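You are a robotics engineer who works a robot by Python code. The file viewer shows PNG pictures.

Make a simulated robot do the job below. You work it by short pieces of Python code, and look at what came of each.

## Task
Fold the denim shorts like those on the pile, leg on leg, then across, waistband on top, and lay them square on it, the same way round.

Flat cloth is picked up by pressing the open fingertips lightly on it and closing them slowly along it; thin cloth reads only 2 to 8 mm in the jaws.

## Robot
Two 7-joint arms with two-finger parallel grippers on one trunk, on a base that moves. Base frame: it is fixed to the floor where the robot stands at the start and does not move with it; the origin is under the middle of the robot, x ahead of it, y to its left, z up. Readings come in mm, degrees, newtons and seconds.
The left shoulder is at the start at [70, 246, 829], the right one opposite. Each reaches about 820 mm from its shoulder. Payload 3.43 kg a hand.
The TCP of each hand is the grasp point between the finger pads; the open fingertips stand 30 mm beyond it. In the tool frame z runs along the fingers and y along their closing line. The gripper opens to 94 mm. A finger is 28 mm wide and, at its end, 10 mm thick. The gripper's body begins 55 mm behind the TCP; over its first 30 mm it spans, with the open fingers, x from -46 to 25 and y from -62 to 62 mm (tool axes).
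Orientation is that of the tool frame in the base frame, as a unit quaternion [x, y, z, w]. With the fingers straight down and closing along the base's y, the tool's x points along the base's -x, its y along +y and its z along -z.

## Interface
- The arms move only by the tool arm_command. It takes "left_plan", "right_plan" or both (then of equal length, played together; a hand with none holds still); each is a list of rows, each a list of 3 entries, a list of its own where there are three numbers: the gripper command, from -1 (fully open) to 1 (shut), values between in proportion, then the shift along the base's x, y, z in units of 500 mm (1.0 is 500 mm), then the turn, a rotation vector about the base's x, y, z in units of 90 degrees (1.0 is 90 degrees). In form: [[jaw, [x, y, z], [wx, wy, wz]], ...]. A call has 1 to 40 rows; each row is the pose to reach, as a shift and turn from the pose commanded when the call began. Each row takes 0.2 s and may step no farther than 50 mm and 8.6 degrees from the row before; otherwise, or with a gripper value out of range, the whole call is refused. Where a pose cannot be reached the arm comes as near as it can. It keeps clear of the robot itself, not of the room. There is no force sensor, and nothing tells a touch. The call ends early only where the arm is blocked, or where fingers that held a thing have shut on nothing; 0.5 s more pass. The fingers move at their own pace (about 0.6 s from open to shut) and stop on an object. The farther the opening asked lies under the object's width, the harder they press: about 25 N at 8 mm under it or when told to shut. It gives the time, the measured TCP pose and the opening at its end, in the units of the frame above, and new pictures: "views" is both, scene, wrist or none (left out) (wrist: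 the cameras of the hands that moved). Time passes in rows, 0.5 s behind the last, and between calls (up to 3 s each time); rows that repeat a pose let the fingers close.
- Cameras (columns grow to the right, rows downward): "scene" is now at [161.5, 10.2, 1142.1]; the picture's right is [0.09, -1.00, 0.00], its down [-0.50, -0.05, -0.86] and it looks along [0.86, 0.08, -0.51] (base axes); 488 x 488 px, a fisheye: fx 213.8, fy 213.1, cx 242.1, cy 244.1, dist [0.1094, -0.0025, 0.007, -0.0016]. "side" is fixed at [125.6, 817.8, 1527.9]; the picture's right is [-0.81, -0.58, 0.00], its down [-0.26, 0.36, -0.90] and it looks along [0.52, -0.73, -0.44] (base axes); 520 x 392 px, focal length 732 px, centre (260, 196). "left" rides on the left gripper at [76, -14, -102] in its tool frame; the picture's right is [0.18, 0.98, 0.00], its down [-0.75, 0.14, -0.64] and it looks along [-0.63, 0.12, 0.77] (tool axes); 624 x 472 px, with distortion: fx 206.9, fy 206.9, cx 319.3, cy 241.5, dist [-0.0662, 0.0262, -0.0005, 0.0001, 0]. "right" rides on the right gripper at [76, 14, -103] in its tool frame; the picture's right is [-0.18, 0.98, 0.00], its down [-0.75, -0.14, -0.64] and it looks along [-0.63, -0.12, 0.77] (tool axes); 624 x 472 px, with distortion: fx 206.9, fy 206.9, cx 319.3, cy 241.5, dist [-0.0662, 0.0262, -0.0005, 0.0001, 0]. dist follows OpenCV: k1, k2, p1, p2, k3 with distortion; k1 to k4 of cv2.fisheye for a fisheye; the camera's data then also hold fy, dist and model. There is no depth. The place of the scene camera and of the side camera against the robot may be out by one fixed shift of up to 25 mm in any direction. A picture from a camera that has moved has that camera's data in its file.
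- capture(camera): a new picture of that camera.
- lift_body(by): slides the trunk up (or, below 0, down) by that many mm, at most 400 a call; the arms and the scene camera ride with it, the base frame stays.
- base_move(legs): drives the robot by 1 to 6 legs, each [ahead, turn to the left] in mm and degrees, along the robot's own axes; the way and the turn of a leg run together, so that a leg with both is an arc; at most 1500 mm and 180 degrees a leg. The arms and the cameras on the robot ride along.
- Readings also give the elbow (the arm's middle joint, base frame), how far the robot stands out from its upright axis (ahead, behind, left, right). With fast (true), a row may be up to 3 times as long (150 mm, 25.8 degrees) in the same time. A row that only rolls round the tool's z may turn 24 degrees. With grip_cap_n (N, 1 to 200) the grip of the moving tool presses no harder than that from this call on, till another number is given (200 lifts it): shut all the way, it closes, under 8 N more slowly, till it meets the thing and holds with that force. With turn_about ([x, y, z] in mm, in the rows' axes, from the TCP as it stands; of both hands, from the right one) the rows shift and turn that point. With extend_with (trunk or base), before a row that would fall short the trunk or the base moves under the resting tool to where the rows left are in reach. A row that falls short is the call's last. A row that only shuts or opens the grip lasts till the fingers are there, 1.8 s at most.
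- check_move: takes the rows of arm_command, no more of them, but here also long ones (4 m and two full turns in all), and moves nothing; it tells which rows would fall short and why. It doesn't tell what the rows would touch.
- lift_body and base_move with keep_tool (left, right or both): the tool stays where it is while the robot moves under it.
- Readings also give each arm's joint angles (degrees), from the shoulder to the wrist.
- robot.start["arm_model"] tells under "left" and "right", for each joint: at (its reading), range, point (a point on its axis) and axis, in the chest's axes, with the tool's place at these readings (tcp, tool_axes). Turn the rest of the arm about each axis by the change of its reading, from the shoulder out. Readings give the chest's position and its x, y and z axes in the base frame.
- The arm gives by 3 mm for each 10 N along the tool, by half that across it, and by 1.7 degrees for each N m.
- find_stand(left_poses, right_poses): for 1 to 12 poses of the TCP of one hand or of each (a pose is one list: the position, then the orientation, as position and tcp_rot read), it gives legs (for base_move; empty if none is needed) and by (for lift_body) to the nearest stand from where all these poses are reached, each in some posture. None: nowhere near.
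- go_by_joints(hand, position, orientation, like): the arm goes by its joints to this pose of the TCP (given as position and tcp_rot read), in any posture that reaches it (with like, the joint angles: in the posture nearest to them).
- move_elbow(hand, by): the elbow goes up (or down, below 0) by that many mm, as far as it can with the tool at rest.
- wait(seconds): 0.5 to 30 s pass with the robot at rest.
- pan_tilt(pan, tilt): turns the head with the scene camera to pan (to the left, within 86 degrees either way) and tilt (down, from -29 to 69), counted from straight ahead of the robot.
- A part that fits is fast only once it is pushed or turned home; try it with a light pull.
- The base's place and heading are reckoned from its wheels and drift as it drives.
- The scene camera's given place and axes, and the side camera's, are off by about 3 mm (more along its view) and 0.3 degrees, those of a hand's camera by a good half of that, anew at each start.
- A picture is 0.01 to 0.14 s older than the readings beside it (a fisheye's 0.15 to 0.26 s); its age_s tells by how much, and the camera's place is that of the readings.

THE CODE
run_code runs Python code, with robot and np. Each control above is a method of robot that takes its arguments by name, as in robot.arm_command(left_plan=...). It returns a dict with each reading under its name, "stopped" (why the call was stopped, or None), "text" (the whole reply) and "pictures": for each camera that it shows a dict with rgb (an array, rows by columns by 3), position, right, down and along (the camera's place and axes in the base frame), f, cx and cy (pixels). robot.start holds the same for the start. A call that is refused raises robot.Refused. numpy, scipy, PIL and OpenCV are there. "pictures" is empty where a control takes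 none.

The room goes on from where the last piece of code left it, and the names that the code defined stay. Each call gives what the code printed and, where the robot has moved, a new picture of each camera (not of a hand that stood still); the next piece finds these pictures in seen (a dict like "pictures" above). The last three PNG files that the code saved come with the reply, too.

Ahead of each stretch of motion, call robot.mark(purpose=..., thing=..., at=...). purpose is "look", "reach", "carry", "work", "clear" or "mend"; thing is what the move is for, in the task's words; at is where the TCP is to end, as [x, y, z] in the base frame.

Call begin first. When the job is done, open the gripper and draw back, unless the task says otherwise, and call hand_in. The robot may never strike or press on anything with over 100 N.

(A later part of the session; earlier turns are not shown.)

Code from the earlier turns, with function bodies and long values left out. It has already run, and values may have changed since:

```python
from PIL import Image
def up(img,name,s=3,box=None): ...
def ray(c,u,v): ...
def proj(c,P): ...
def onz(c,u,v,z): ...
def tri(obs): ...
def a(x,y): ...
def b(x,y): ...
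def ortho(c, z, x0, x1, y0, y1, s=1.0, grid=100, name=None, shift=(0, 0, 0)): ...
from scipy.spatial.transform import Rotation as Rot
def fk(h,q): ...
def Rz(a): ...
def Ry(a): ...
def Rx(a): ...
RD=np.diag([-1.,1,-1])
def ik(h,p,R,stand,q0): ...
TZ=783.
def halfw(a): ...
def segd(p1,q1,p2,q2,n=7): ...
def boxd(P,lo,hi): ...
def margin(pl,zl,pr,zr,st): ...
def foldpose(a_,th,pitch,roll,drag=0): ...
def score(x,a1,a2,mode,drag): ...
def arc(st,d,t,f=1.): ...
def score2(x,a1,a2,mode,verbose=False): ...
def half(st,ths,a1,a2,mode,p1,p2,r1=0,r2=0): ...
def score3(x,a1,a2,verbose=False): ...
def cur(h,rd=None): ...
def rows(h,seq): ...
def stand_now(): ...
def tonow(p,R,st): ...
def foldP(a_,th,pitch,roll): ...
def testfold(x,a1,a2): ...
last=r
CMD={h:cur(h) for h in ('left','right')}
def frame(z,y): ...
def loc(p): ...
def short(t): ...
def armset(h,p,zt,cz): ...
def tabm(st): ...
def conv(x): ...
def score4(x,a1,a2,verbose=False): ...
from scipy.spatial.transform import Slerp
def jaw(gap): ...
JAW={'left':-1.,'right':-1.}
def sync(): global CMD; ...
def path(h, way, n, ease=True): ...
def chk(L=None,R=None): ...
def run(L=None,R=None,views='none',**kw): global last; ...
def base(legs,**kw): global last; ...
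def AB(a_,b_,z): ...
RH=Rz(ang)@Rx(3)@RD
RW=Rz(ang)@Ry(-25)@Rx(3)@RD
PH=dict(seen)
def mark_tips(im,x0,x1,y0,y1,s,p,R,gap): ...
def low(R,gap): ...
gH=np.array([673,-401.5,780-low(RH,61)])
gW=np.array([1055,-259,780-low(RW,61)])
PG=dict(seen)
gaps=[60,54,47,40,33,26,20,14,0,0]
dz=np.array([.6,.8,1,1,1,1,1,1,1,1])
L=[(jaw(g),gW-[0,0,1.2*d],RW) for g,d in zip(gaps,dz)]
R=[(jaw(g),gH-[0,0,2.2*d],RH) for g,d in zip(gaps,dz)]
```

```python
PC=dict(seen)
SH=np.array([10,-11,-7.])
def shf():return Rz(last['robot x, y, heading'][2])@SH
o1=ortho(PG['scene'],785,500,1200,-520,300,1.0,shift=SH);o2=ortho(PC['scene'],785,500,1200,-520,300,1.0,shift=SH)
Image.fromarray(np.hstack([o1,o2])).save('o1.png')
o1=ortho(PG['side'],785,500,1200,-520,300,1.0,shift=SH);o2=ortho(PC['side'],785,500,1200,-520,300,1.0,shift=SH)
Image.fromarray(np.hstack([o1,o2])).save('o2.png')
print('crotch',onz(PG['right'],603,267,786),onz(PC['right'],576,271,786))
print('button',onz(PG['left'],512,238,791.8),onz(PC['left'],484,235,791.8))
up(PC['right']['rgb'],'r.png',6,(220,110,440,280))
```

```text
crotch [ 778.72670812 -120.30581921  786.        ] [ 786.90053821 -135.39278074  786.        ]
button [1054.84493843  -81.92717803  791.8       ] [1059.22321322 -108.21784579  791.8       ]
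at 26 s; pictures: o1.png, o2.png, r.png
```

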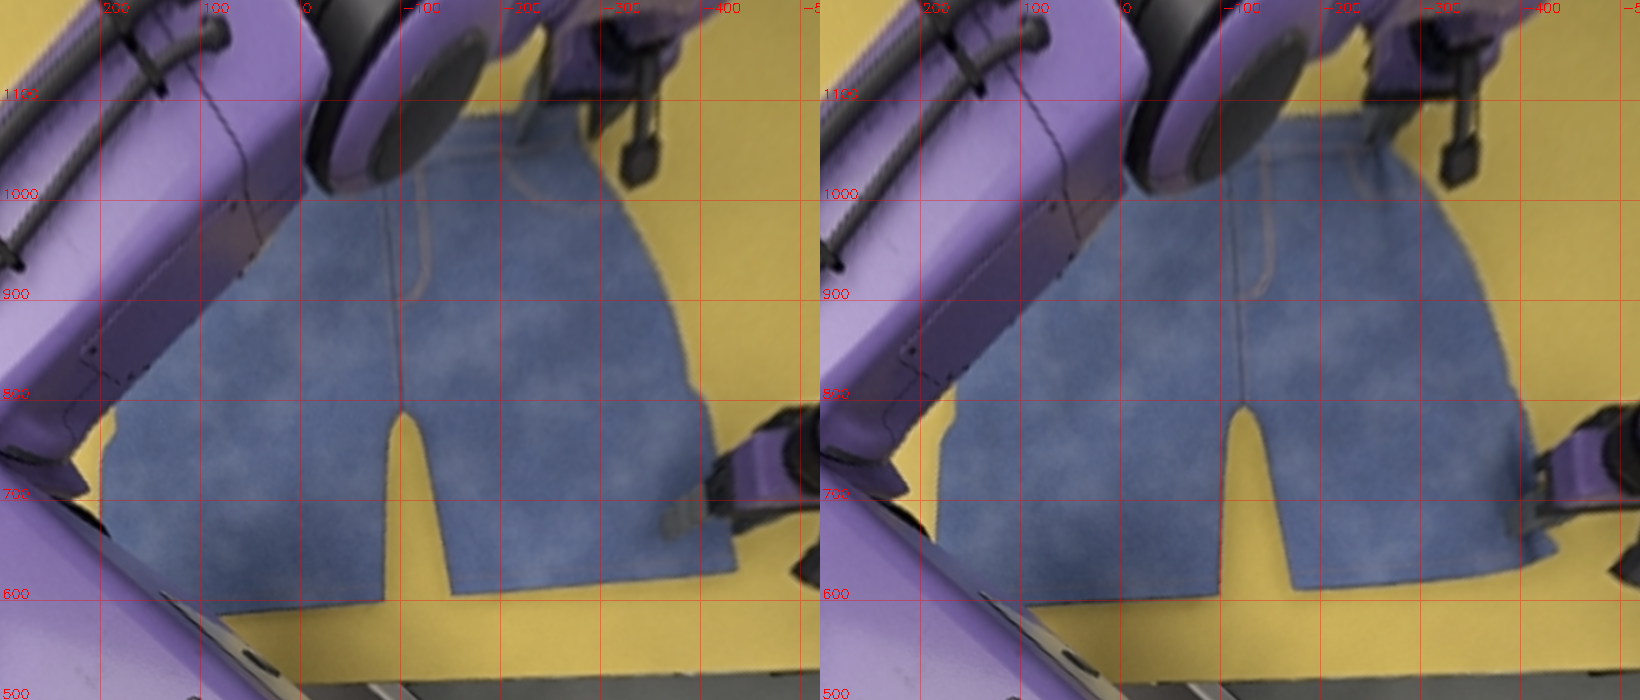

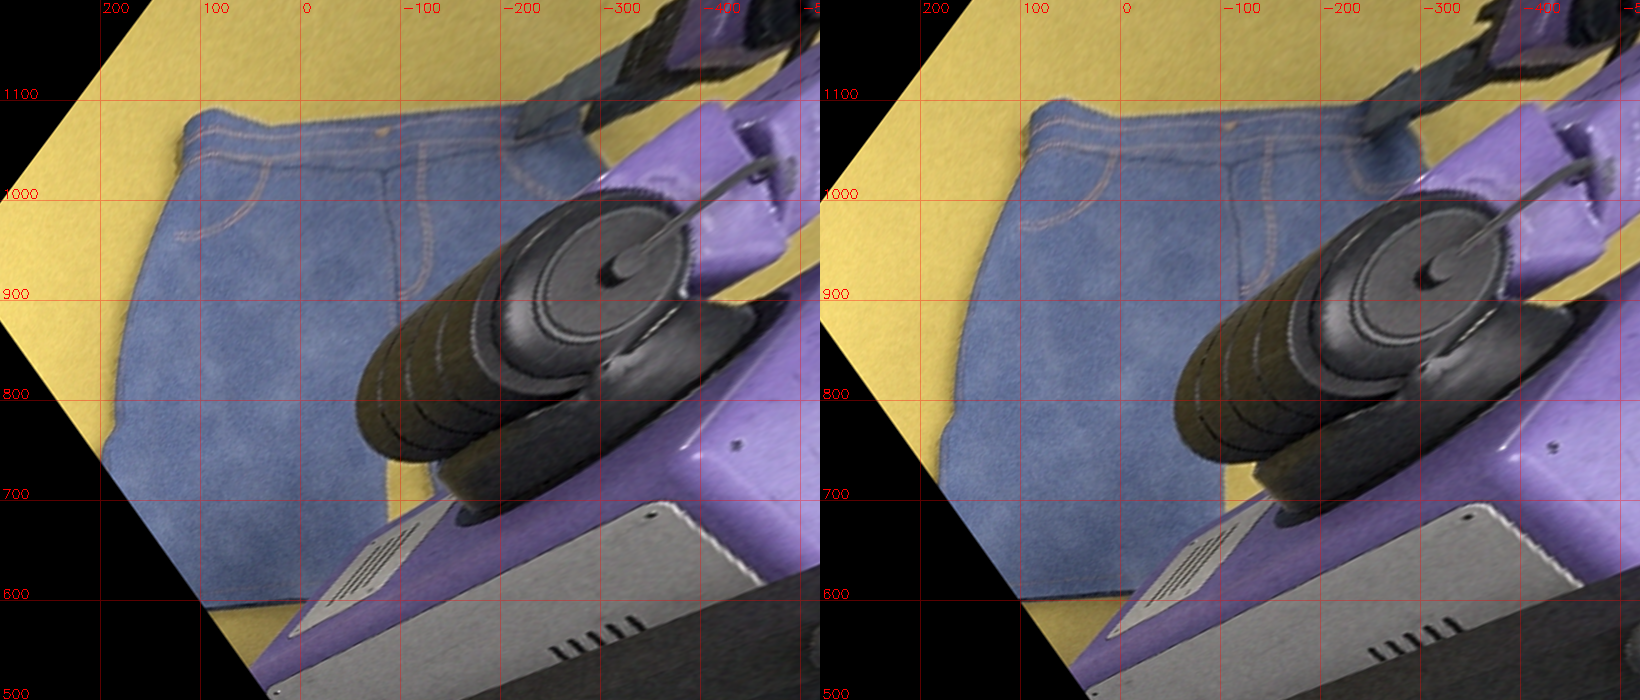

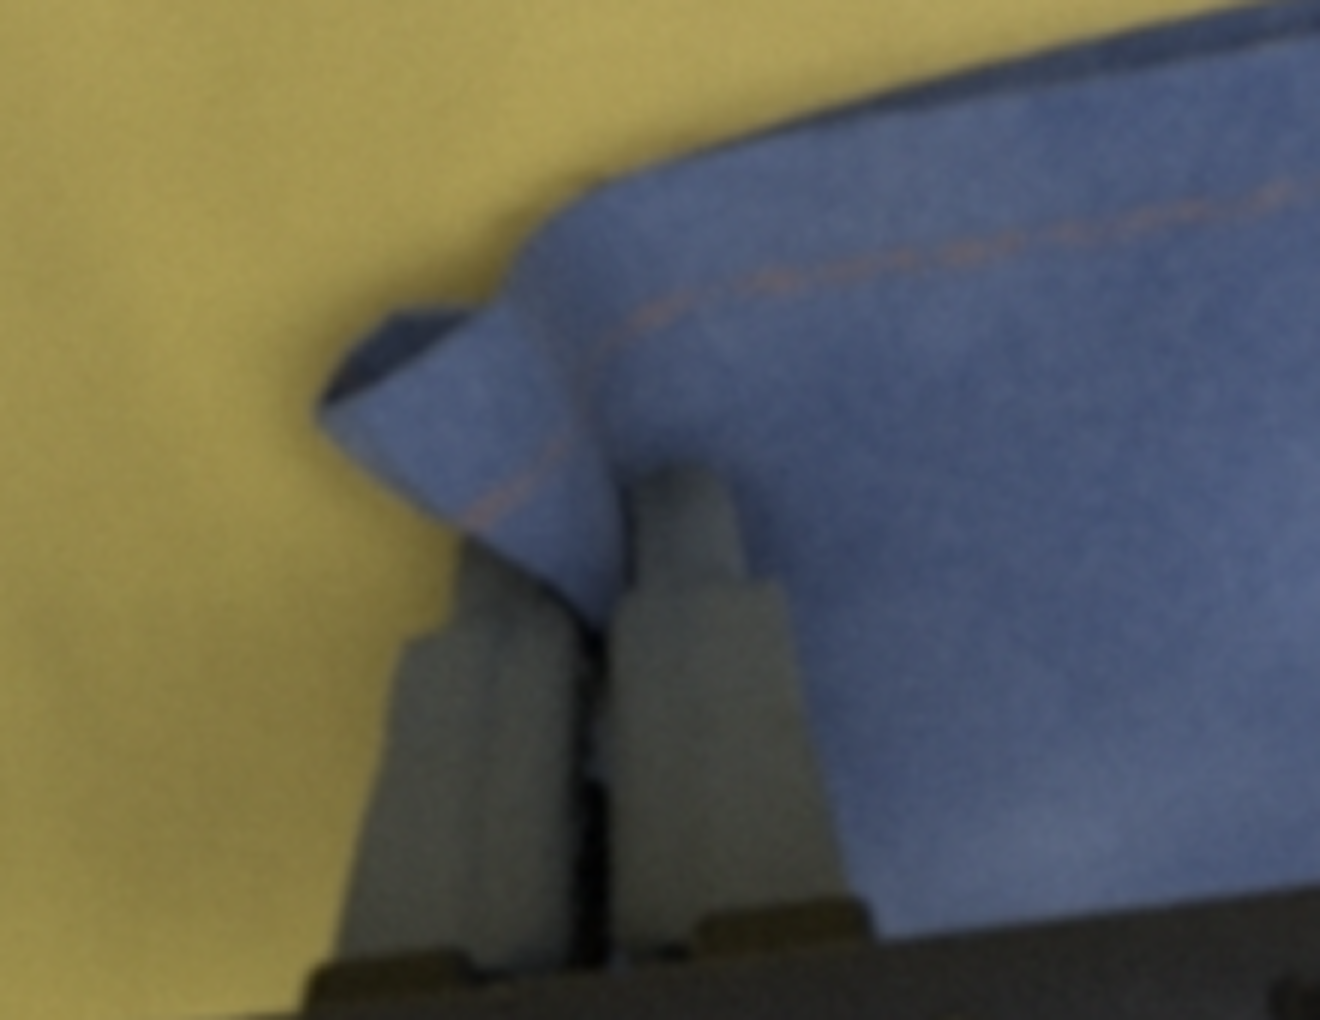

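```python
Hc=np.array([609,-137.]);ang=3.8
av=np.array([np.cos(np.radians(ang)),np.sin(np.radians(ang))]);bv=np.array([-av[1],av[0]])
def ab(p):d=np.array(p[:2])-Hc;return np.array([d@av,d@bv])
tipH=cur('right')[0]+RH@[0,0,30];tipW=cur('left')[0]+RW@[0,0,30]
aH,bH=ab(tipH);aW,bW=ab(tipW);print(tipH,tipW,aH,bH,aW,bW)
def fold1(th,k=0.86):
    t=np.radians(th);f=th/180
    Rh=Rz(5-1.2*f)@Rx(3-3*f)@RD
    Rw=Rz(5-1.2*f)@Rx(-25*max(0,(th-60)/120))@Ry(-25)@Rx(3-3*f)@RD
    ph=AB(aH,bH*np.cos(t),tipH[2]+k*-bH*np.sin(t)+12*f)-Rh@[0,0,30]
    pw=AB(aW,bW*np.cos(t),tipW[2]+k*-bW*np.sin(t)+14*f)-Rw@[0,0,30]
    return (1,pw,Rw),(1,ph,Rh)
n=16;tt=np.arange(1,n+1)/n;ths=105*(0.4*tt+0.6*tt*tt*(3-2*tt))
L,R=zip(*[fold1(th) for th in ths])
A=stand_now();B=(A[0],A[1],A[2]+45,A[3])
L2=list(L[3::4]);R2=list(R[3::4])
for f in (.25,.5,.75,1):
    st=(A[0],A[1],A[2]+45*f,A[3]);L2.append((1,)+tonow(*L[-1][1:],st));R2.append((1,)+tonow(*R[-1][1:],st))
for th in (125,145,165,180):
    l_,r_=fold1(th);L2.append((1,)+tonow(*l_[1:],B));R2.append((1,)+tonow(*r_[1:],B))
t=chk(L2,R2);print(t)
if t.startswith('every'):
    robot.mark(purpose="work",thing="denim shorts, fold leg on leg",at=R[-1][1].round().tolist())
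    run(list(L),list(R));print(last['text'])
```

```text
[ 674.76315863 -400.33589594  783.84111396] [1067.37615139 -257.43240206  790.04802829] 48.16627929736699 -267.11532464383765 449.3868718637704 -150.54600300460183
left hand would fall short: row 8 (row 8: joint 2 at its end (1 is at the shoulder); short by 11.0 mm and 1.0 degrees; another posture of the arm reaches the last pose; with extend_with the robot looks for a place from which the rows are in reach)
at 26 s; pictures: scene, side
```

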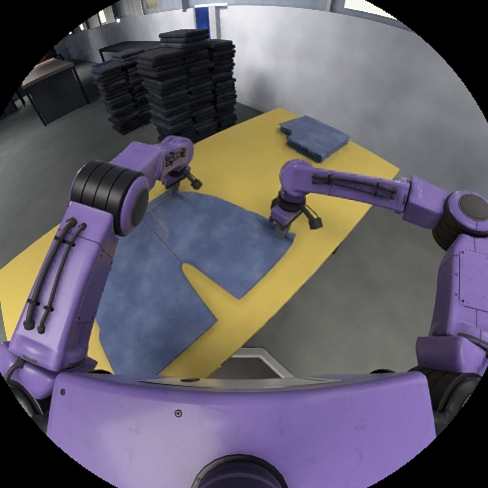

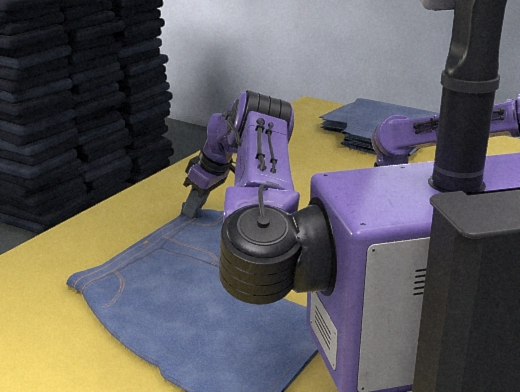

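```python
def testturn(tm,turn):
    L2=[];R2=[]
    for th in np.linspace(0,tm,5)[1:]:
        l_,r_=fold1(th);L2.append(l_);R2.append(r_)
    for f in (.25,.5,.75,1):
        st=(A[0],A[1],A[2]+turn*f,A[3]);L2.append((1,)+tonow(*l_[1:],st));R2.append((1,)+tonow(*r_[1:],st))
    for th in np.linspace(tm,180,5)[1:]:
        l_,r_=fold1(th);L2.append((1,)+tonow(*l_[1:],st));R2.append((1,)+tonow(*r_[1:],st))
    L2.append((1,)+tonow(l_[1]+[0,40,20],l_[2],st));R2.append((1,)+tonow(r_[1]+[0,40,20],r_[2],st))
    return chk(L2,R2)
for tm in (105,112,120):
    for turn in (34,39,44):print(tm,turn,[x[:150] for x in testturn(tm,turn).split('\n')])
```

```text
105 34 ['every row is in reach']
105 39 ['every row is in reach']
105 44 ["left hand would fall short: row 8 (row 8: the arm would meet the robot's body; short by 11.0 mm and 1.0 degrees; another posture of the arm reaches th"]
112 34 ['every row is in reach']
112 39 ['every row is in reach']
112 44 ['every row is in reach']
120 34 ['every row is in reach']
120 39 ['every row is in reach']
120 44 ['every row is in reach']
at 26 s; pictures: scene, side
```

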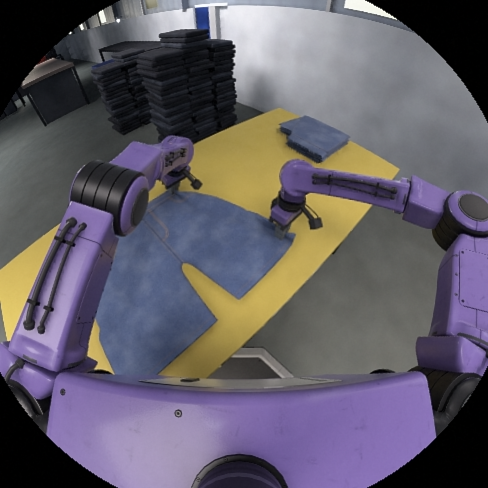

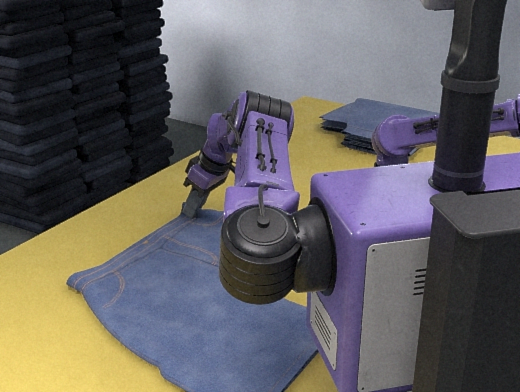

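```python
n=17;tt=np.arange(1,n+1)/n;ths=112*(0.4*tt+0.6*tt*tt*(3-2*tt))
L,R=map(list,zip(*[fold1(th) for th in ths]))
robot.mark(purpose="work",thing="denim shorts, fold leg on leg",at=R[-1][1].round().tolist())
run(L,R);print(last['text'])
```

```text
left cmd [1040.7  -47.4  945.6] meas-cmd [ 0.9 -1.3 -0.5] rot err 0.2 gap 7.6
right cmd [ 650.5  -34.6 1034.3] meas-cmd [ 1.8 -1.4 -1. ] rot err 0.3 gap 6.1
t: 29.7
left_position: [1041.6, -48.7, 945.1]
left_tcp_rot: [-0.058, 0.972, -0.075, 0.217]
left_finger_gap: 7.6
left_joint angles: [156.2, 2.7, -15.1, 106.6, 2.9, -27.5, 44.8]
left_elbow: [709.0, 87.0, 1308.0]
right_position: [652.3, -36.0, 1033.3]
right_tcp_rot: [-0.037, 0.999, 0.01, -0.003]
right_finger_gap: 6.1
right_joint angles: [139.0, -4.0, 85.3, 97.7, -13.0, -92.4, 75.7]
right_elbow: [436.0, -291.0, 1271.0]
left joints allow a turn about the tool's z of: [280.0, -100.0]
right joints allow a turn about the tool's z of: [120.0, -310.0]
trunk travel left (down, up): [-636.0, 204.0]
robot x, y, heading: [370.4, 28.1, -41.4]
stands out: [580.0, 270.0, 430.0, 310.0]
chest position: [372.4, 27.9, 1055.6]
chest axes: [[0.7476, -0.6642, -0.0004], [0.6642, 0.7476, 0.0001], [0.0002, -0.0003, 1.0]]
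head pan, tilt: [-0.1, 57.9]
at 30 s; pictures: scene, right, left, side
```

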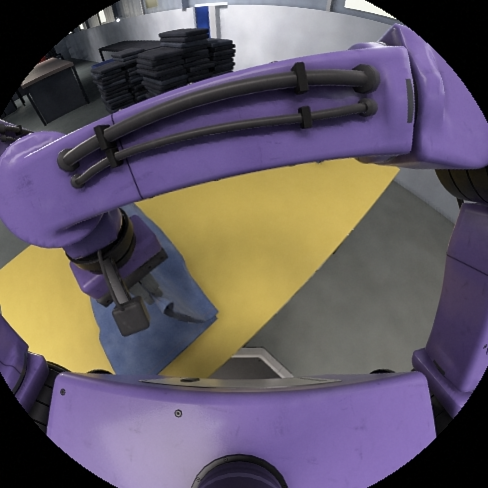

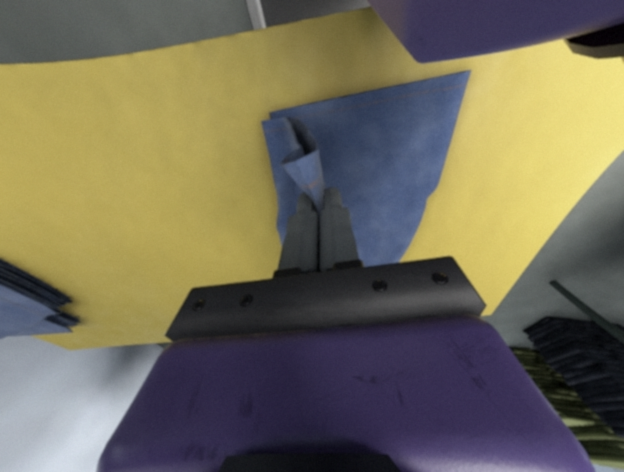

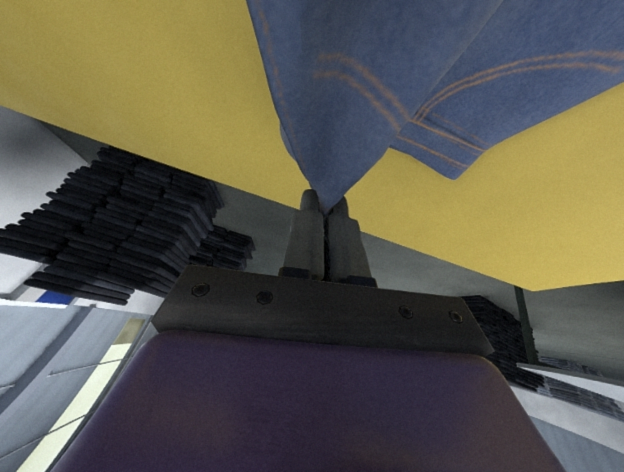

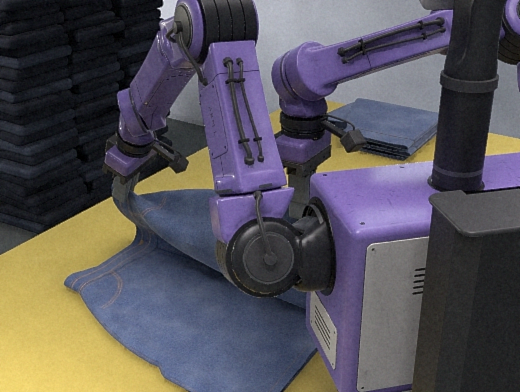

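```python
PA=dict(seen)
robot.mark(purpose="work",thing="denim shorts, fold leg on leg",at=R[-1][1].round().tolist())
base([[0,41]],keep_tool='both');print(last['text'])
```

```text
None [369.8, 26.3, -13.7] [372.3, 28.0, 1055.9]
t: 35.0
left_position: [1042.9, -43.7, 944.9]
left_tcp_rot: [-0.063, 0.971, -0.072, 0.218]
left_finger_gap: 7.6
left_joint angles: [136.9, -15.8, 7.6, 71.8, 9.4, -43.8, 51.4]
left_elbow: [684.0, 122.0, 1239.0]
right_position: [652.4, -34.1, 1034.1]
right_tcp_rot: [-0.041, 0.999, 0.011, -0.001]
right_finger_gap: 6.1
right_joint angles: [146.6, 21.1, 74.6, 118.9, -12.5, -88.5, 90.9]
right_elbow: [520.9, -341.0, 1286.0]
trunk travel left (down, up): [-636.0, 204.0]
robot x, y, heading: [369.8, 26.3, -13.7]
stands out: [700.0, 270.0, 310.0, 390.0]
chest position: [372.3, 28.0, 1055.9]
chest axes: [[0.9724, -0.2331, -0.0001], [0.2331, 0.9724, 0.0001], [0.0, -0.0001, 1.0]]
head pan, tilt: [-0.1, 57.9]
cut short: leg 1
at 35 s; pictures: scene, left, side
```

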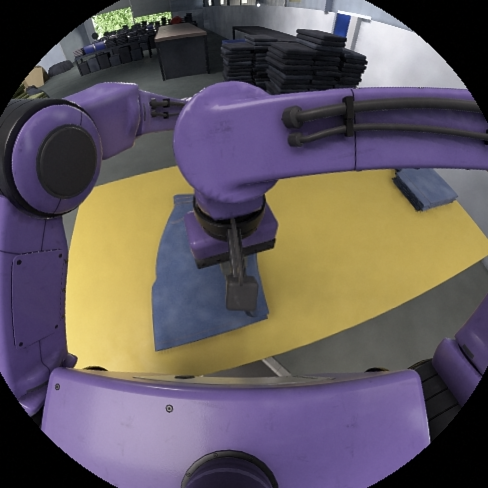

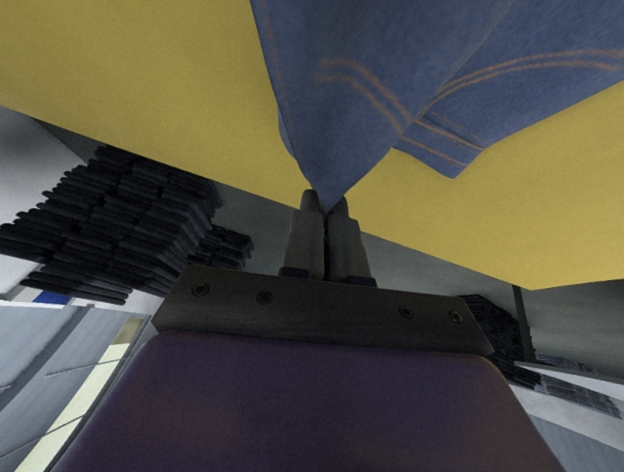

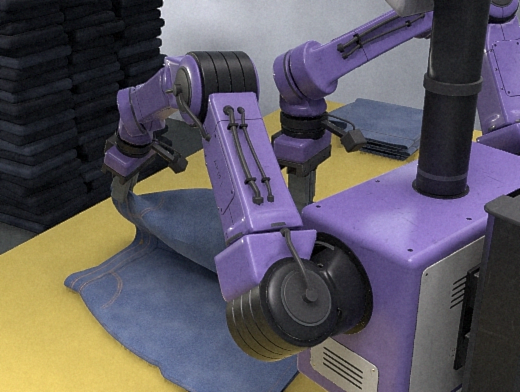

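```python
PB={k:robot.capture(camera=k)['pictures'][k] for k in ('scene','left','right','side')}
o1=ortho(PB['right'],785,500,1200,-400,300,1.1,grid=50);o2=ortho(PB['left'],788,500,1200,-400,300,1.1,grid=50)
Image.fromarray(np.hstack([o1,o2])).save('o1.png')
o1=ortho(PB['scene'],785,500,1200,-400,300,1.1,shift=SH,grid=50);o2=ortho(PB['side'],785,500,1200,-400,300,1.1,shift=SH,grid=50)
Image.fromarray(np.hstack([o1,o2])).save('o2.png')
L,R=map(list,zip(*[fold1(th) for th in (120,130,140,150,160,170,180)]))
L.append((1,L[-1][1]+[0,40,20],L[-1][2]));R.append((1,R[-1][1]+[0,40,20],R[-1][2]))
print(chk(L,R));print(L[-2][1],R[-2][1])
```

```text
right hand would fall short: row 7, 8 (row 7: the arm would meet the robot's body; short by 14.0 mm and 0.0 degrees; another posture of the arm reaches the last pose; with extend_with the robot looks for a place from which the rows are in reach)
[1034.00940481   53.62279086  828.68984243] [639.35760978 132.72023033 825.84111396]
at 36 s; pictures: scene, side, o1.png, o2.png
```

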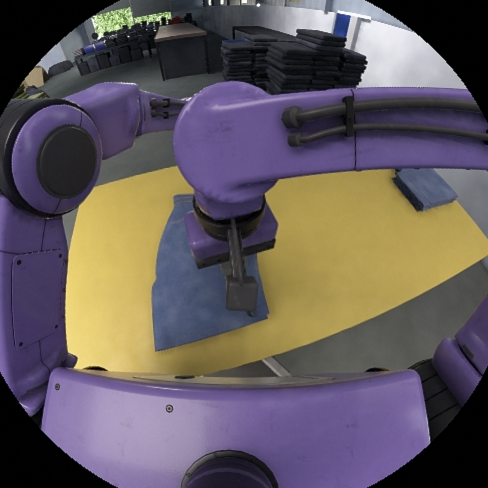

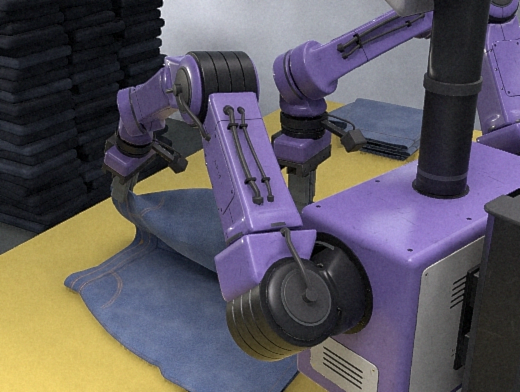

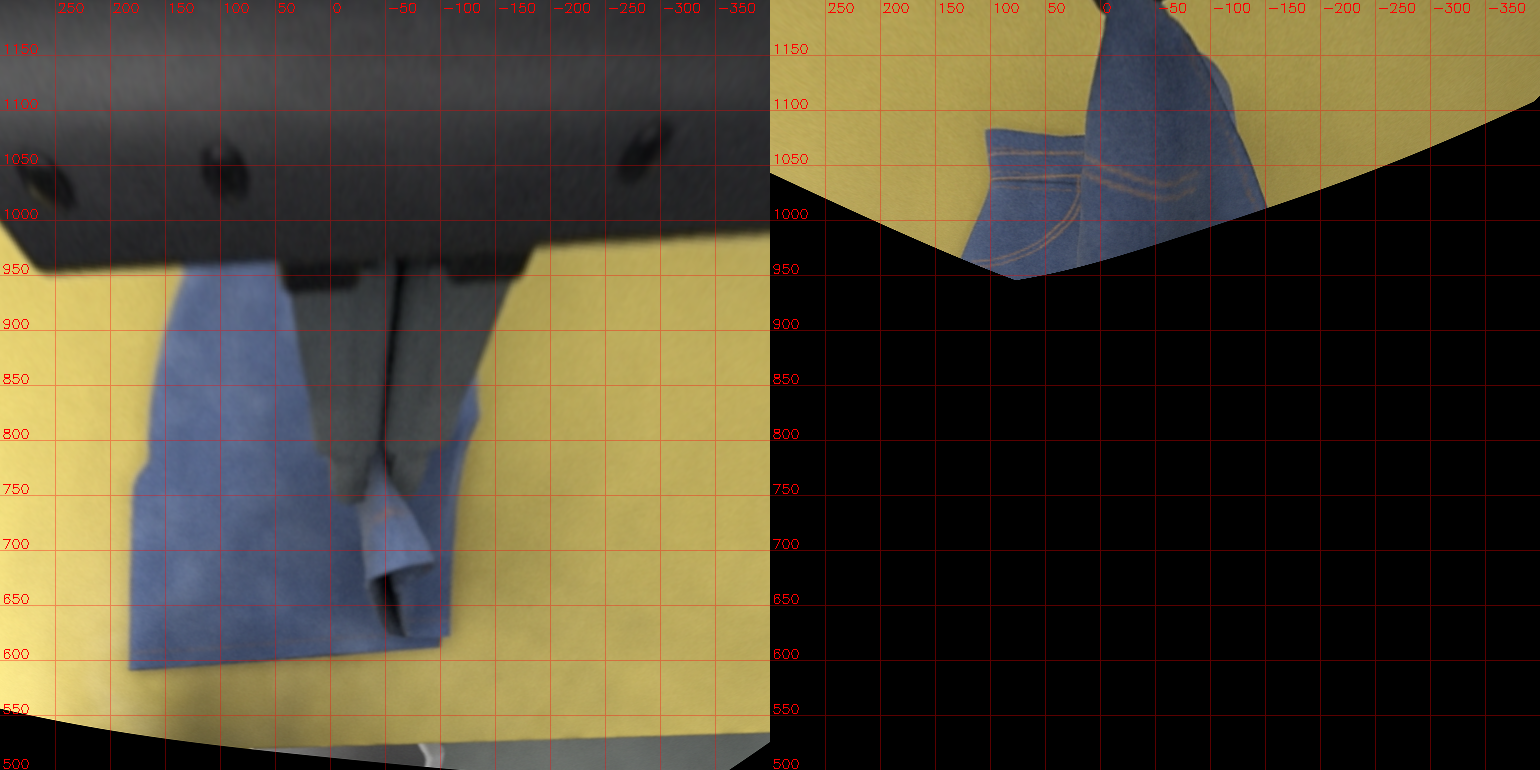

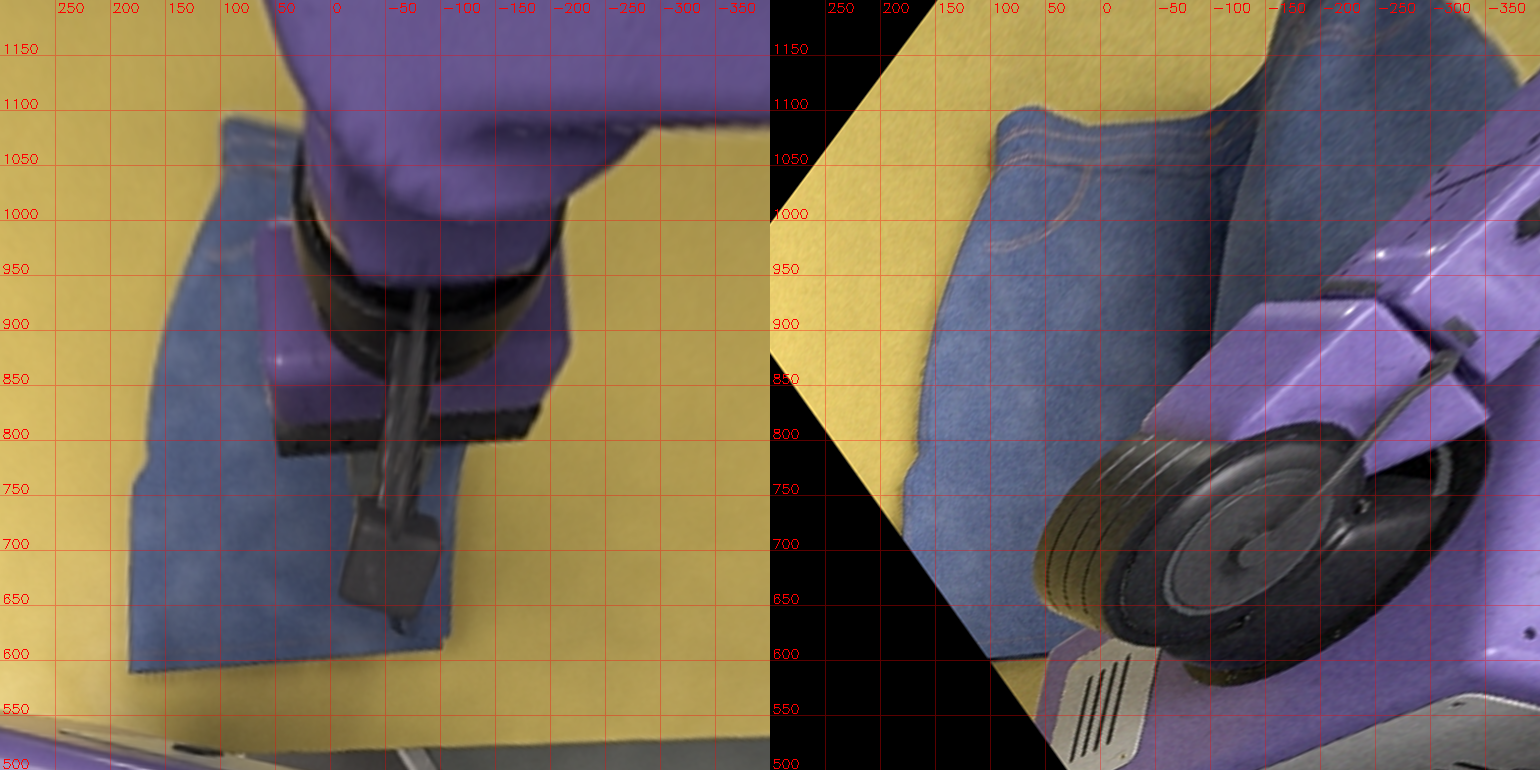

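```python
Hc=np.array([614,-134.]);ang=4.2
av=np.array([np.cos(np.radians(ang)),np.sin(np.radians(ang))]);bv=np.array([-av[1],av[0]])
print(ab([590,183]),ab([1083,103]),ab([1040,100]))
aH,aW=44,446
def fold1(th,k=0.86,rollH=0):
    t=np.radians(th);f=th/180
    Rh=Rz(5-0.8*f)@Rx(3-3*f+rollH*max(0,(th-150)/30))@RD
    Rw=Rz(5-0.8*f)@Rx(-25*max(0,(th-60)/120))@Ry(-25)@Rx(3-3*f)@RD
    ph=AB(aH,bH*np.cos(t),tipH[2]+k*-bH*np.sin(t)+12*f)-Rh@[0,0,30]
    pw=AB(aW,bW*np.cos(t),tipW[2]+k*-bW*np.sin(t)+14*f)-Rw@[0,0,30]
    return (1,pw,Rw),(1,ph,Rh)
A=stand_now()
def testturn(tm,turn,rollH,sw=50):
    L2=[];R2=[]
    for th in np.linspace(112,tm,4)[1:]:
        l_,r_=fold1(th);L2.append(l_);R2.append(r_)
    for f in (.5,1):
        st=(A[0],A[1],A[2]+turn*f,A[3]);L2.append((1,)+tonow(*l_[1:],st));R2.append((1,)+tonow(*r_[1:],st))
    for th in np.linspace(tm,180,4)[1:]:
        l_,r_=fold1(th,rollH=rollH);L2.append((1,)+tonow(*l_[1:],st));R2.append((1,)+tonow(*r_[1:],st))
    L2.append((1,)+tonow(l_[1]+[0,sw,10],l_[2],st));R2.append((1,)+tonow(r_[1]+[0,sw,10],Rz(4.2)@RD,st))
    return chk(L2,R2)
for tm,turn,ro in [(145,18,0),(145,18,-10),(145,22,-15),(150,26,-15),(150,18,-15)]:print(tm,turn,ro,[x[:150] for x in testturn(tm,turn,ro).split('\n')])
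```

```text
[ -0.71903896 317.90640601] [485.09794254 202.01481665] [441.99370543 202.17211569]
145 18 0 ['every row is in reach']
145 18 -10 ['every row is in reach']
145 22 -15 ['every row is in reach']
150 26 -15 ['every row is in reach']
150 18 -15 ['every row is in reach']
at 36 s; pictures: scene, side
```

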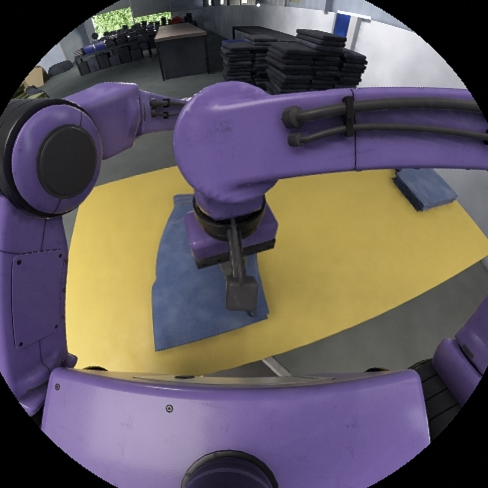

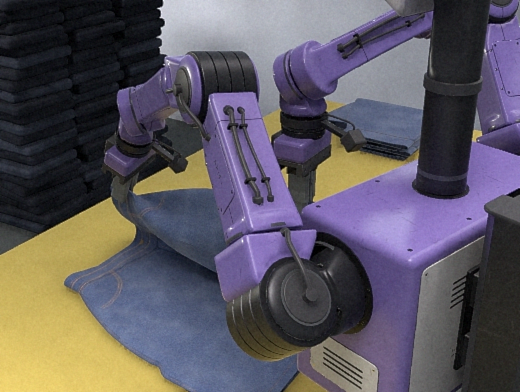

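```python
robot.mark(purpose="work",thing="denim shorts, fold leg on leg",at=fold1(178,rollH=-15)[1][1].round().tolist())
L,R=map(list,zip(*[fold1(th) for th in (116,122,129,136,143,148)]))
run(L,R)
base([[0,18]],keep_tool='both');print(last['text'][-40:])
L,R=map(list,zip(*[fold1(th,rollH=-15) for th in (152,158,164,170,174,176)]))
t=chk(L,R);print(t)
if t.startswith('every'):run(L,R)
```

```text
left cmd [1036.2   33.3  896.1] meas-cmd [ 0.1  0.1 -0.2] rot err 0.1 gap 7.2
right cmd [641.3  94.9 945.4] meas-cmd [-0.3  0.  -0.4] rot err 0.2 gap 6.1
None [369.8, 27.7, 4.7] [372.6, 28.1, 1056.2]
0001, 1.0]]
head pan, tilt: [-0.1, 57.9]
every row is in reach
left cmd [1034.3   58.6  837.6] meas-cmd [-0.1  0.9  0.4] rot err 0.1 gap 7.2
right cmd [637.9 141.7 840.8] meas-cmd [ 0.3 -0.2  0.1] rot err 0.1 gap 6.1
at 44 s; pictures: scene, right, left, side
```

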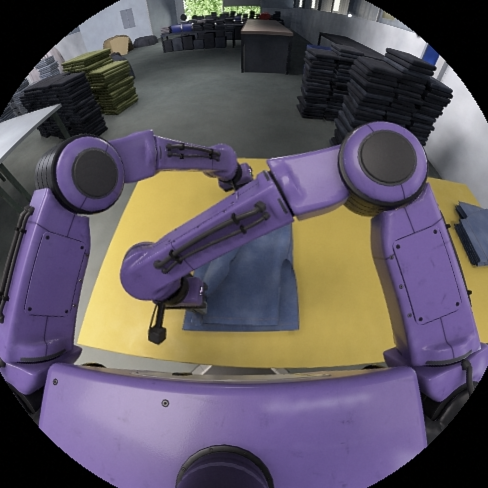

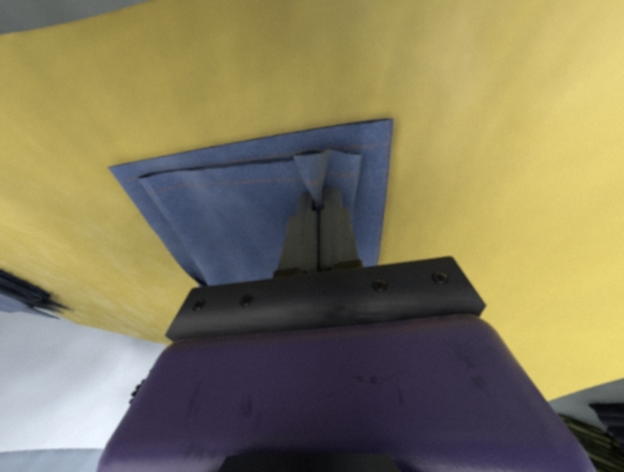

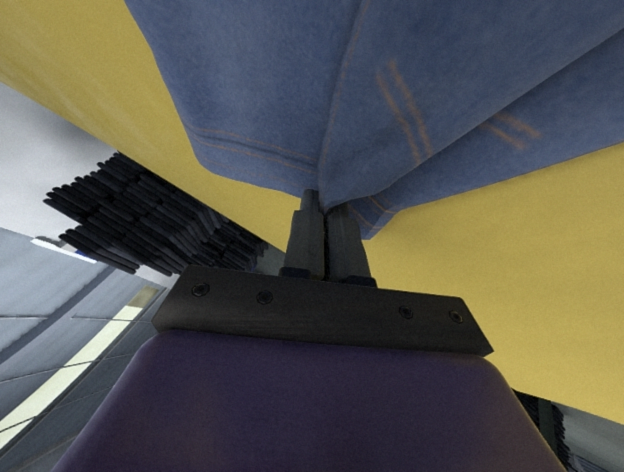

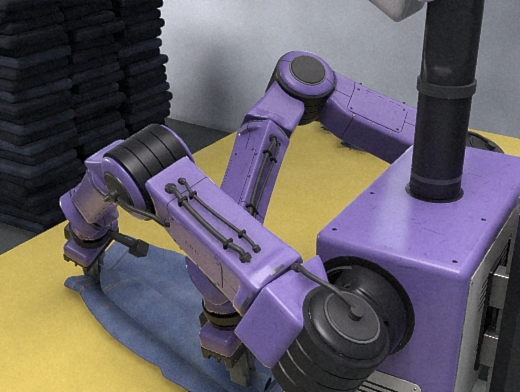

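```python
PD=dict(seen)
o1=ortho(PD['right'],788,520,900,-200,250,1.8,grid=50);o2=ortho(PD['scene'],788,520,900,-200,250,1.8,shift=SH,grid=50)
Image.fromarray(np.hstack([o1,o2])).save('o1.png')
up(PD['side']['rgb'],'side.png',6,(40,220,290,392))
up(PD['left']['rgb'],'l.png',3,(100,0,624,300))
```

```text
at 44 s; pictures: o1.png, side.png, l.png
```

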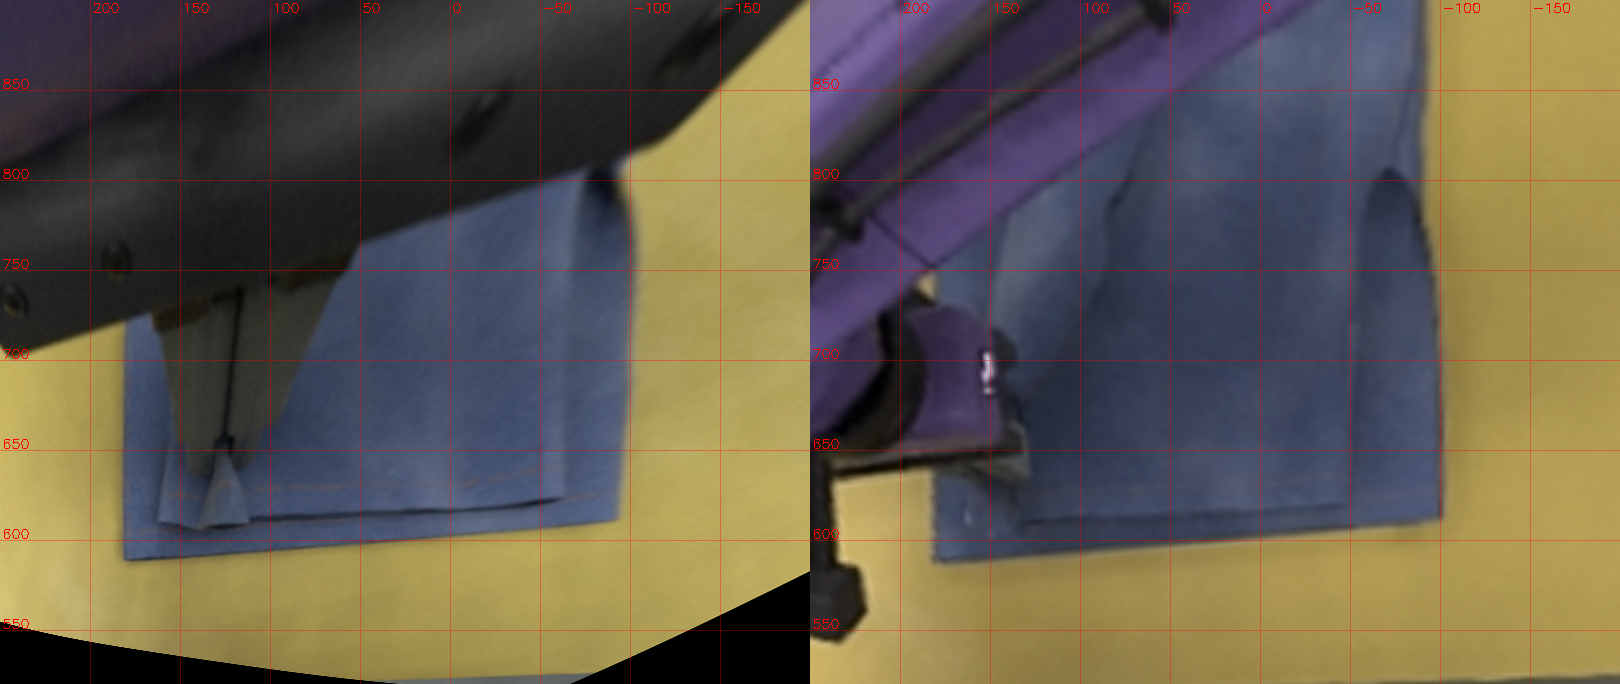

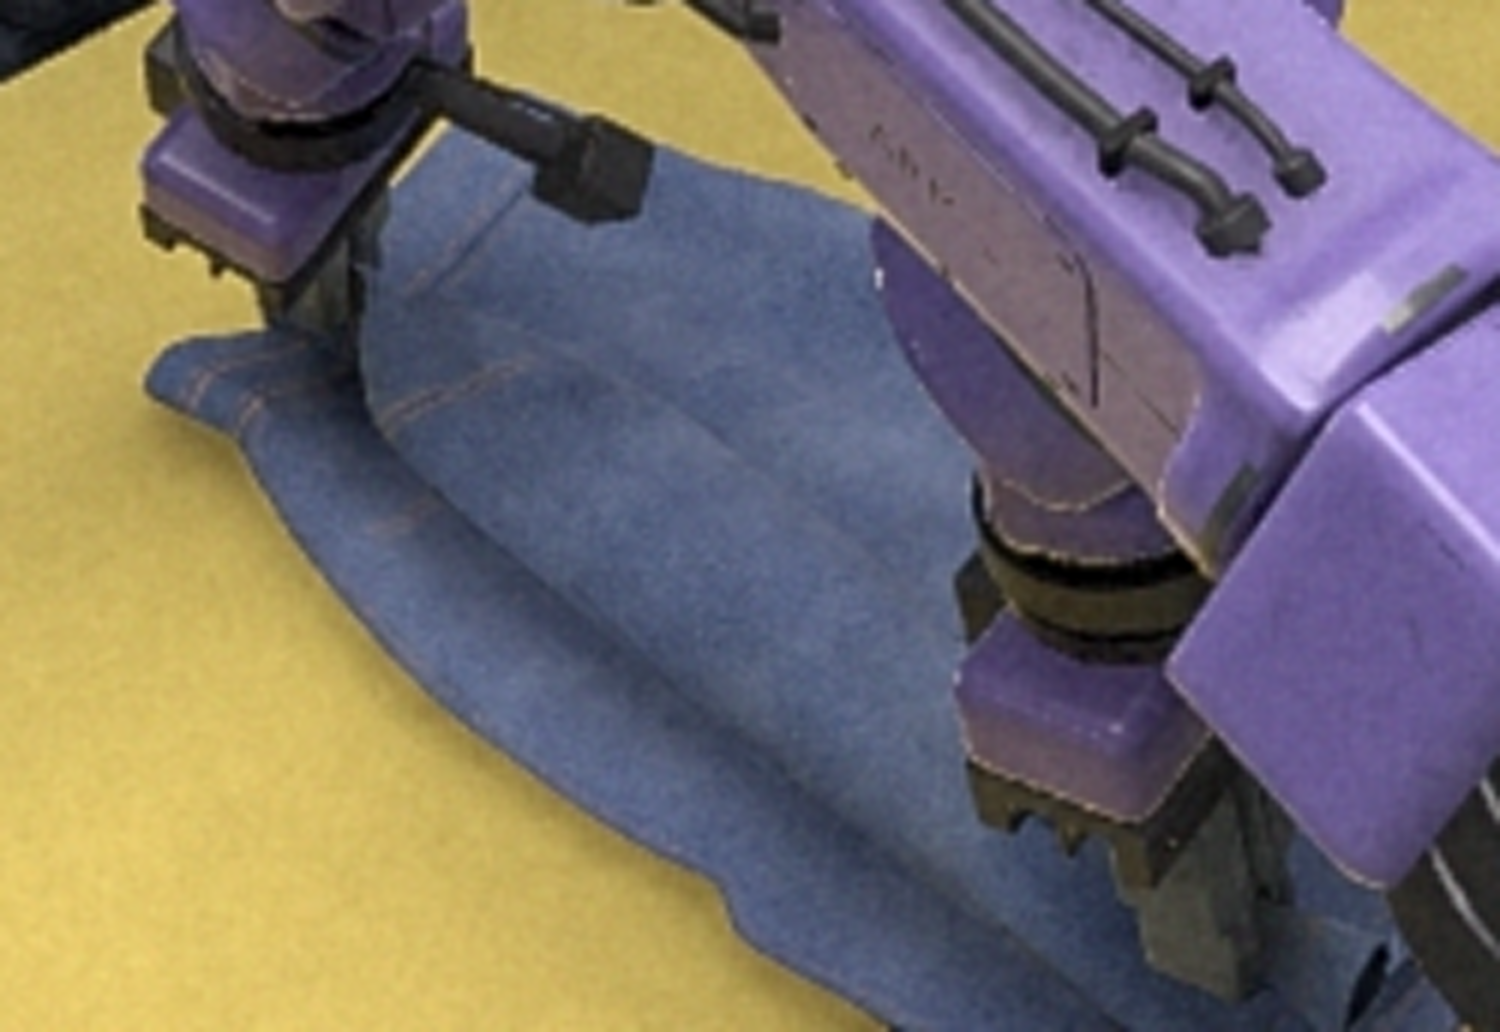

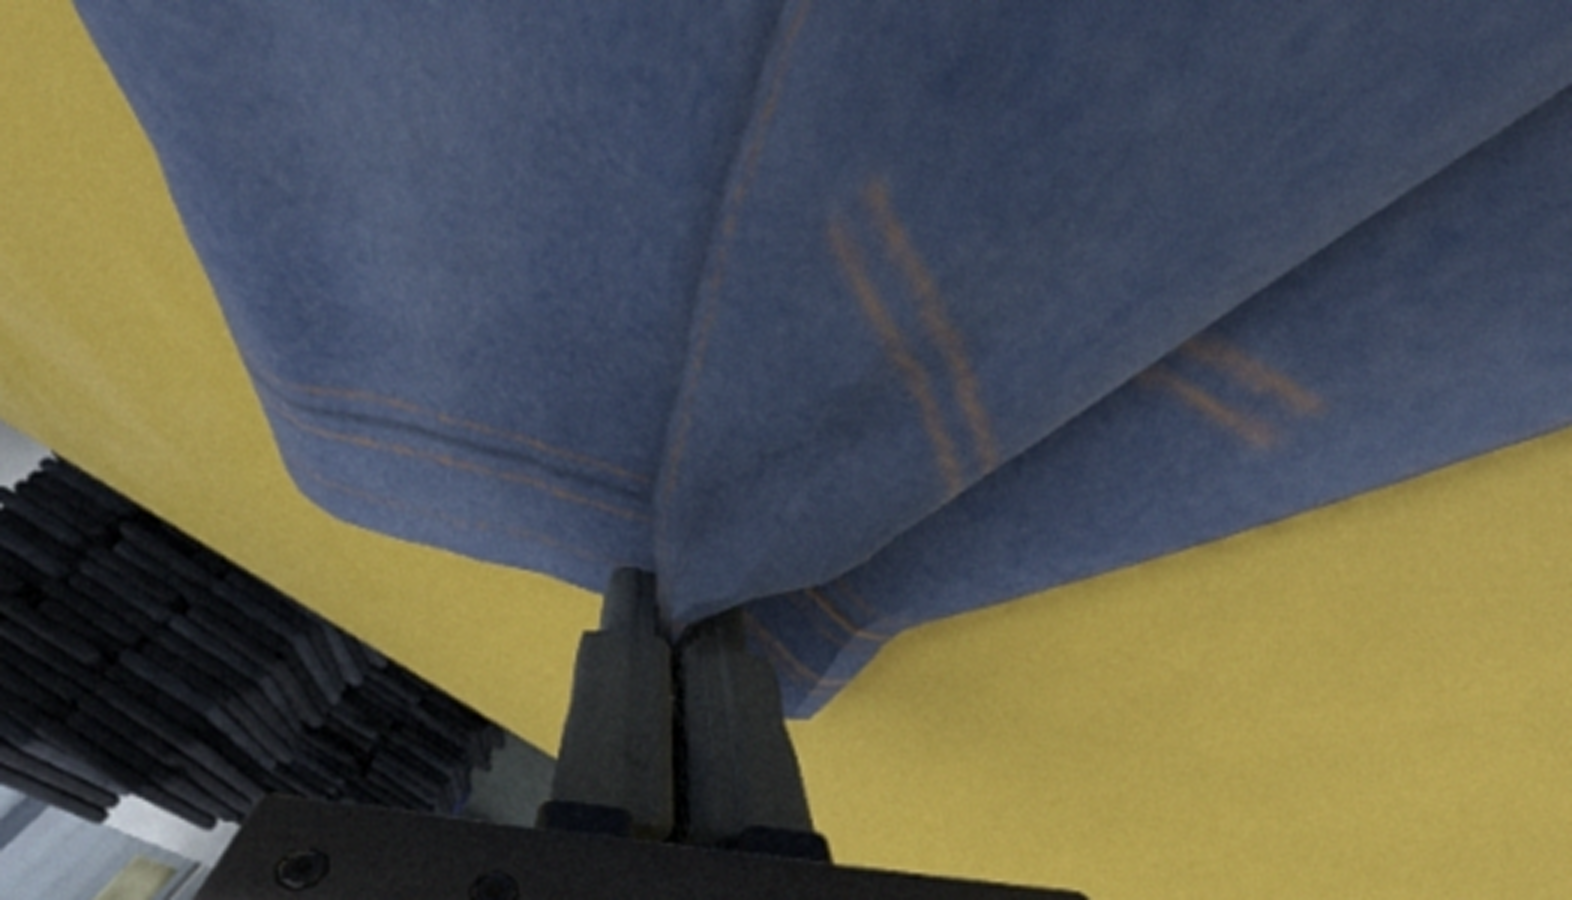

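```python
def sdc(c):
    c=dict(c);c['position']=np.array(c['position'])+SH;return c
print('waist fold corner',tri([(PD['left'],203,168),(sdc(PD['side']),114,241)]))
print('lower waist corner',tri([(PD['left'],369,239),(sdc(PD['side']),64.5,283)]))
def lay(bh,Hh,bw,Hw,rh,rw,ah=40,aw=448):
    Rh=Rz(4.2)@Rx(rh)@RD;Rw=Rz(4.2)@Rx(rw)@Ry(-25)@RD
    return (1,AB(aw,bw,TZ+Hw)-Rw@[0,0,30],Rw),(1,AB(ah,bh,TZ+Hh)-Rh@[0,0,30],Rh)
print(ab(cur('right')[0]+cur('right')[1]@[0,0,30]),ab(cur('left')[0]+cur('left')[1]@[0,0,30]))
UP=[lay(225,85,130,62,-25,-35),lay(150,160,90,105,-40,-48),lay(70,222,45,138,-52,-58),lay(15,245,12,150,-58,-62)]
DN=[lay(80,205,52,128,-58,-60),lay(150,140,90,95,-55,-55),lay(200,90,115,68,-45,-50),lay(228,55,128,50,-38,-45)]
L,R=map(list,zip(*(UP+DN)))
print(chk(L,R))
```

```text
waist fold corner (array([1094.2,  -57.8,  811. ]), [10.9, 10.9])
lower waist corner (array([1075.7,   98.7,  795.3]), [0.4, 0.4])
[ 44.2480012  266.24981412] [445.9288269  151.16880301]
every row is in reach
at 44 s; pictures: scene, side
```

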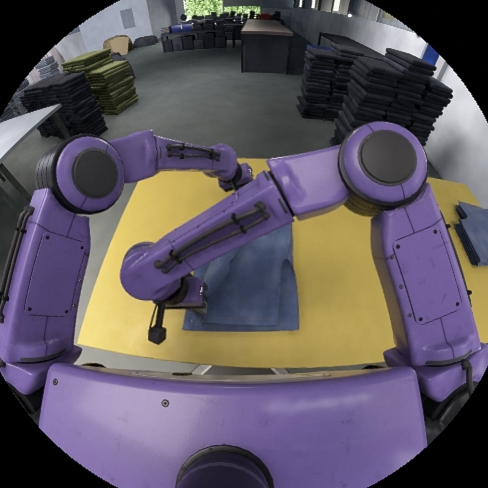

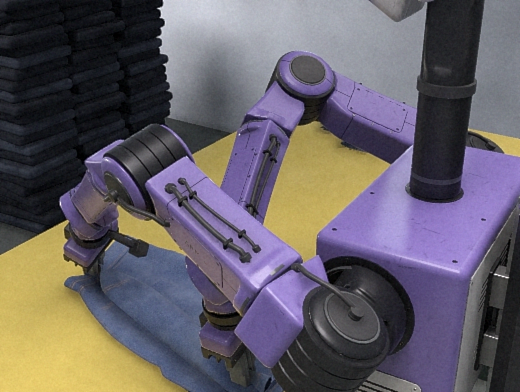

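```python
def lay(bh,Hh,bw,Hw,rh,rw,ah=38,aw=444):
    Rh=Rz(4.2)@Rx(rh)@RD;Rw=Rz(4.2)@Rx(rw)@Ry(-25)@RD
    return (1,AB(aw,bw,TZ+Hw)-Rw@[0,0,30],Rw),(1,AB(ah,bh,TZ+Hh)-Rh@[0,0,30],Rh)
def both(way,n,ease=True):
    # both hands pass their k-th waypoints at the same time
    W={'left':[(JAW['left'],)+CMD['left']]+[w[0] for w in way],'right':[(JAW['right'],)+CMD['right']]+[w[1] for w in way]}
    d=[max(max(np.linalg.norm(np.array(V[i+1][1])-V[i][1])/50,np.degrees(Rot.from_matrix(V[i+1][2]@V[i][2].T).magnitude())/8.6,1e-3) for V in W.values()) for i in range(len(way))]
    s=np.r_[0,np.cumsum(d)]/sum(d);s[-1]=1;t=np.arange(1,n+1)/n
    if ease:t=0.5*t+0.5*(t*t*(3-2*t))
    t=np.clip(t,0,1);out=[]
    for V in W.values():
        sl=Slerp(s,Rot.from_matrix([w[2] for w in V]));P=np.array([w[1] for w in V],float);J=[w[0] for w in V]
        out.append([(np.interp(x,s,J),np.array([np.interp(x,s,P[:,k]) for k in range(3)]),sl(x).as_matrix()) for x in t])
    return out
UP=[lay(222,85,128,62,-25,-35),lay(148,160,88,103,-40,-48),lay(70,220,45,133,-52,-58),lay(15,245,12,143,-58,-62)]
L,R=both(UP,14)
robot.mark(purpose="mend",thing="denim shorts, upper leg dragged too far",at=R[-1][1].round().tolist())
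t=chk(L,R);print(t)
if t.startswith('every'):run(L,R)
```

```text
every row is in reach
left cmd [1041.5  -66.5  938.8] meas-cmd [0.1 0.1 0.3] rot err 0.1 gap 7.2
right cmd [ 648.9  -90.9 1043.9] meas-cmd [-0.1  0.2  0.4] rot err 0.2 gap 3.0
at 47 s; pictures: scene, right, left, side
```

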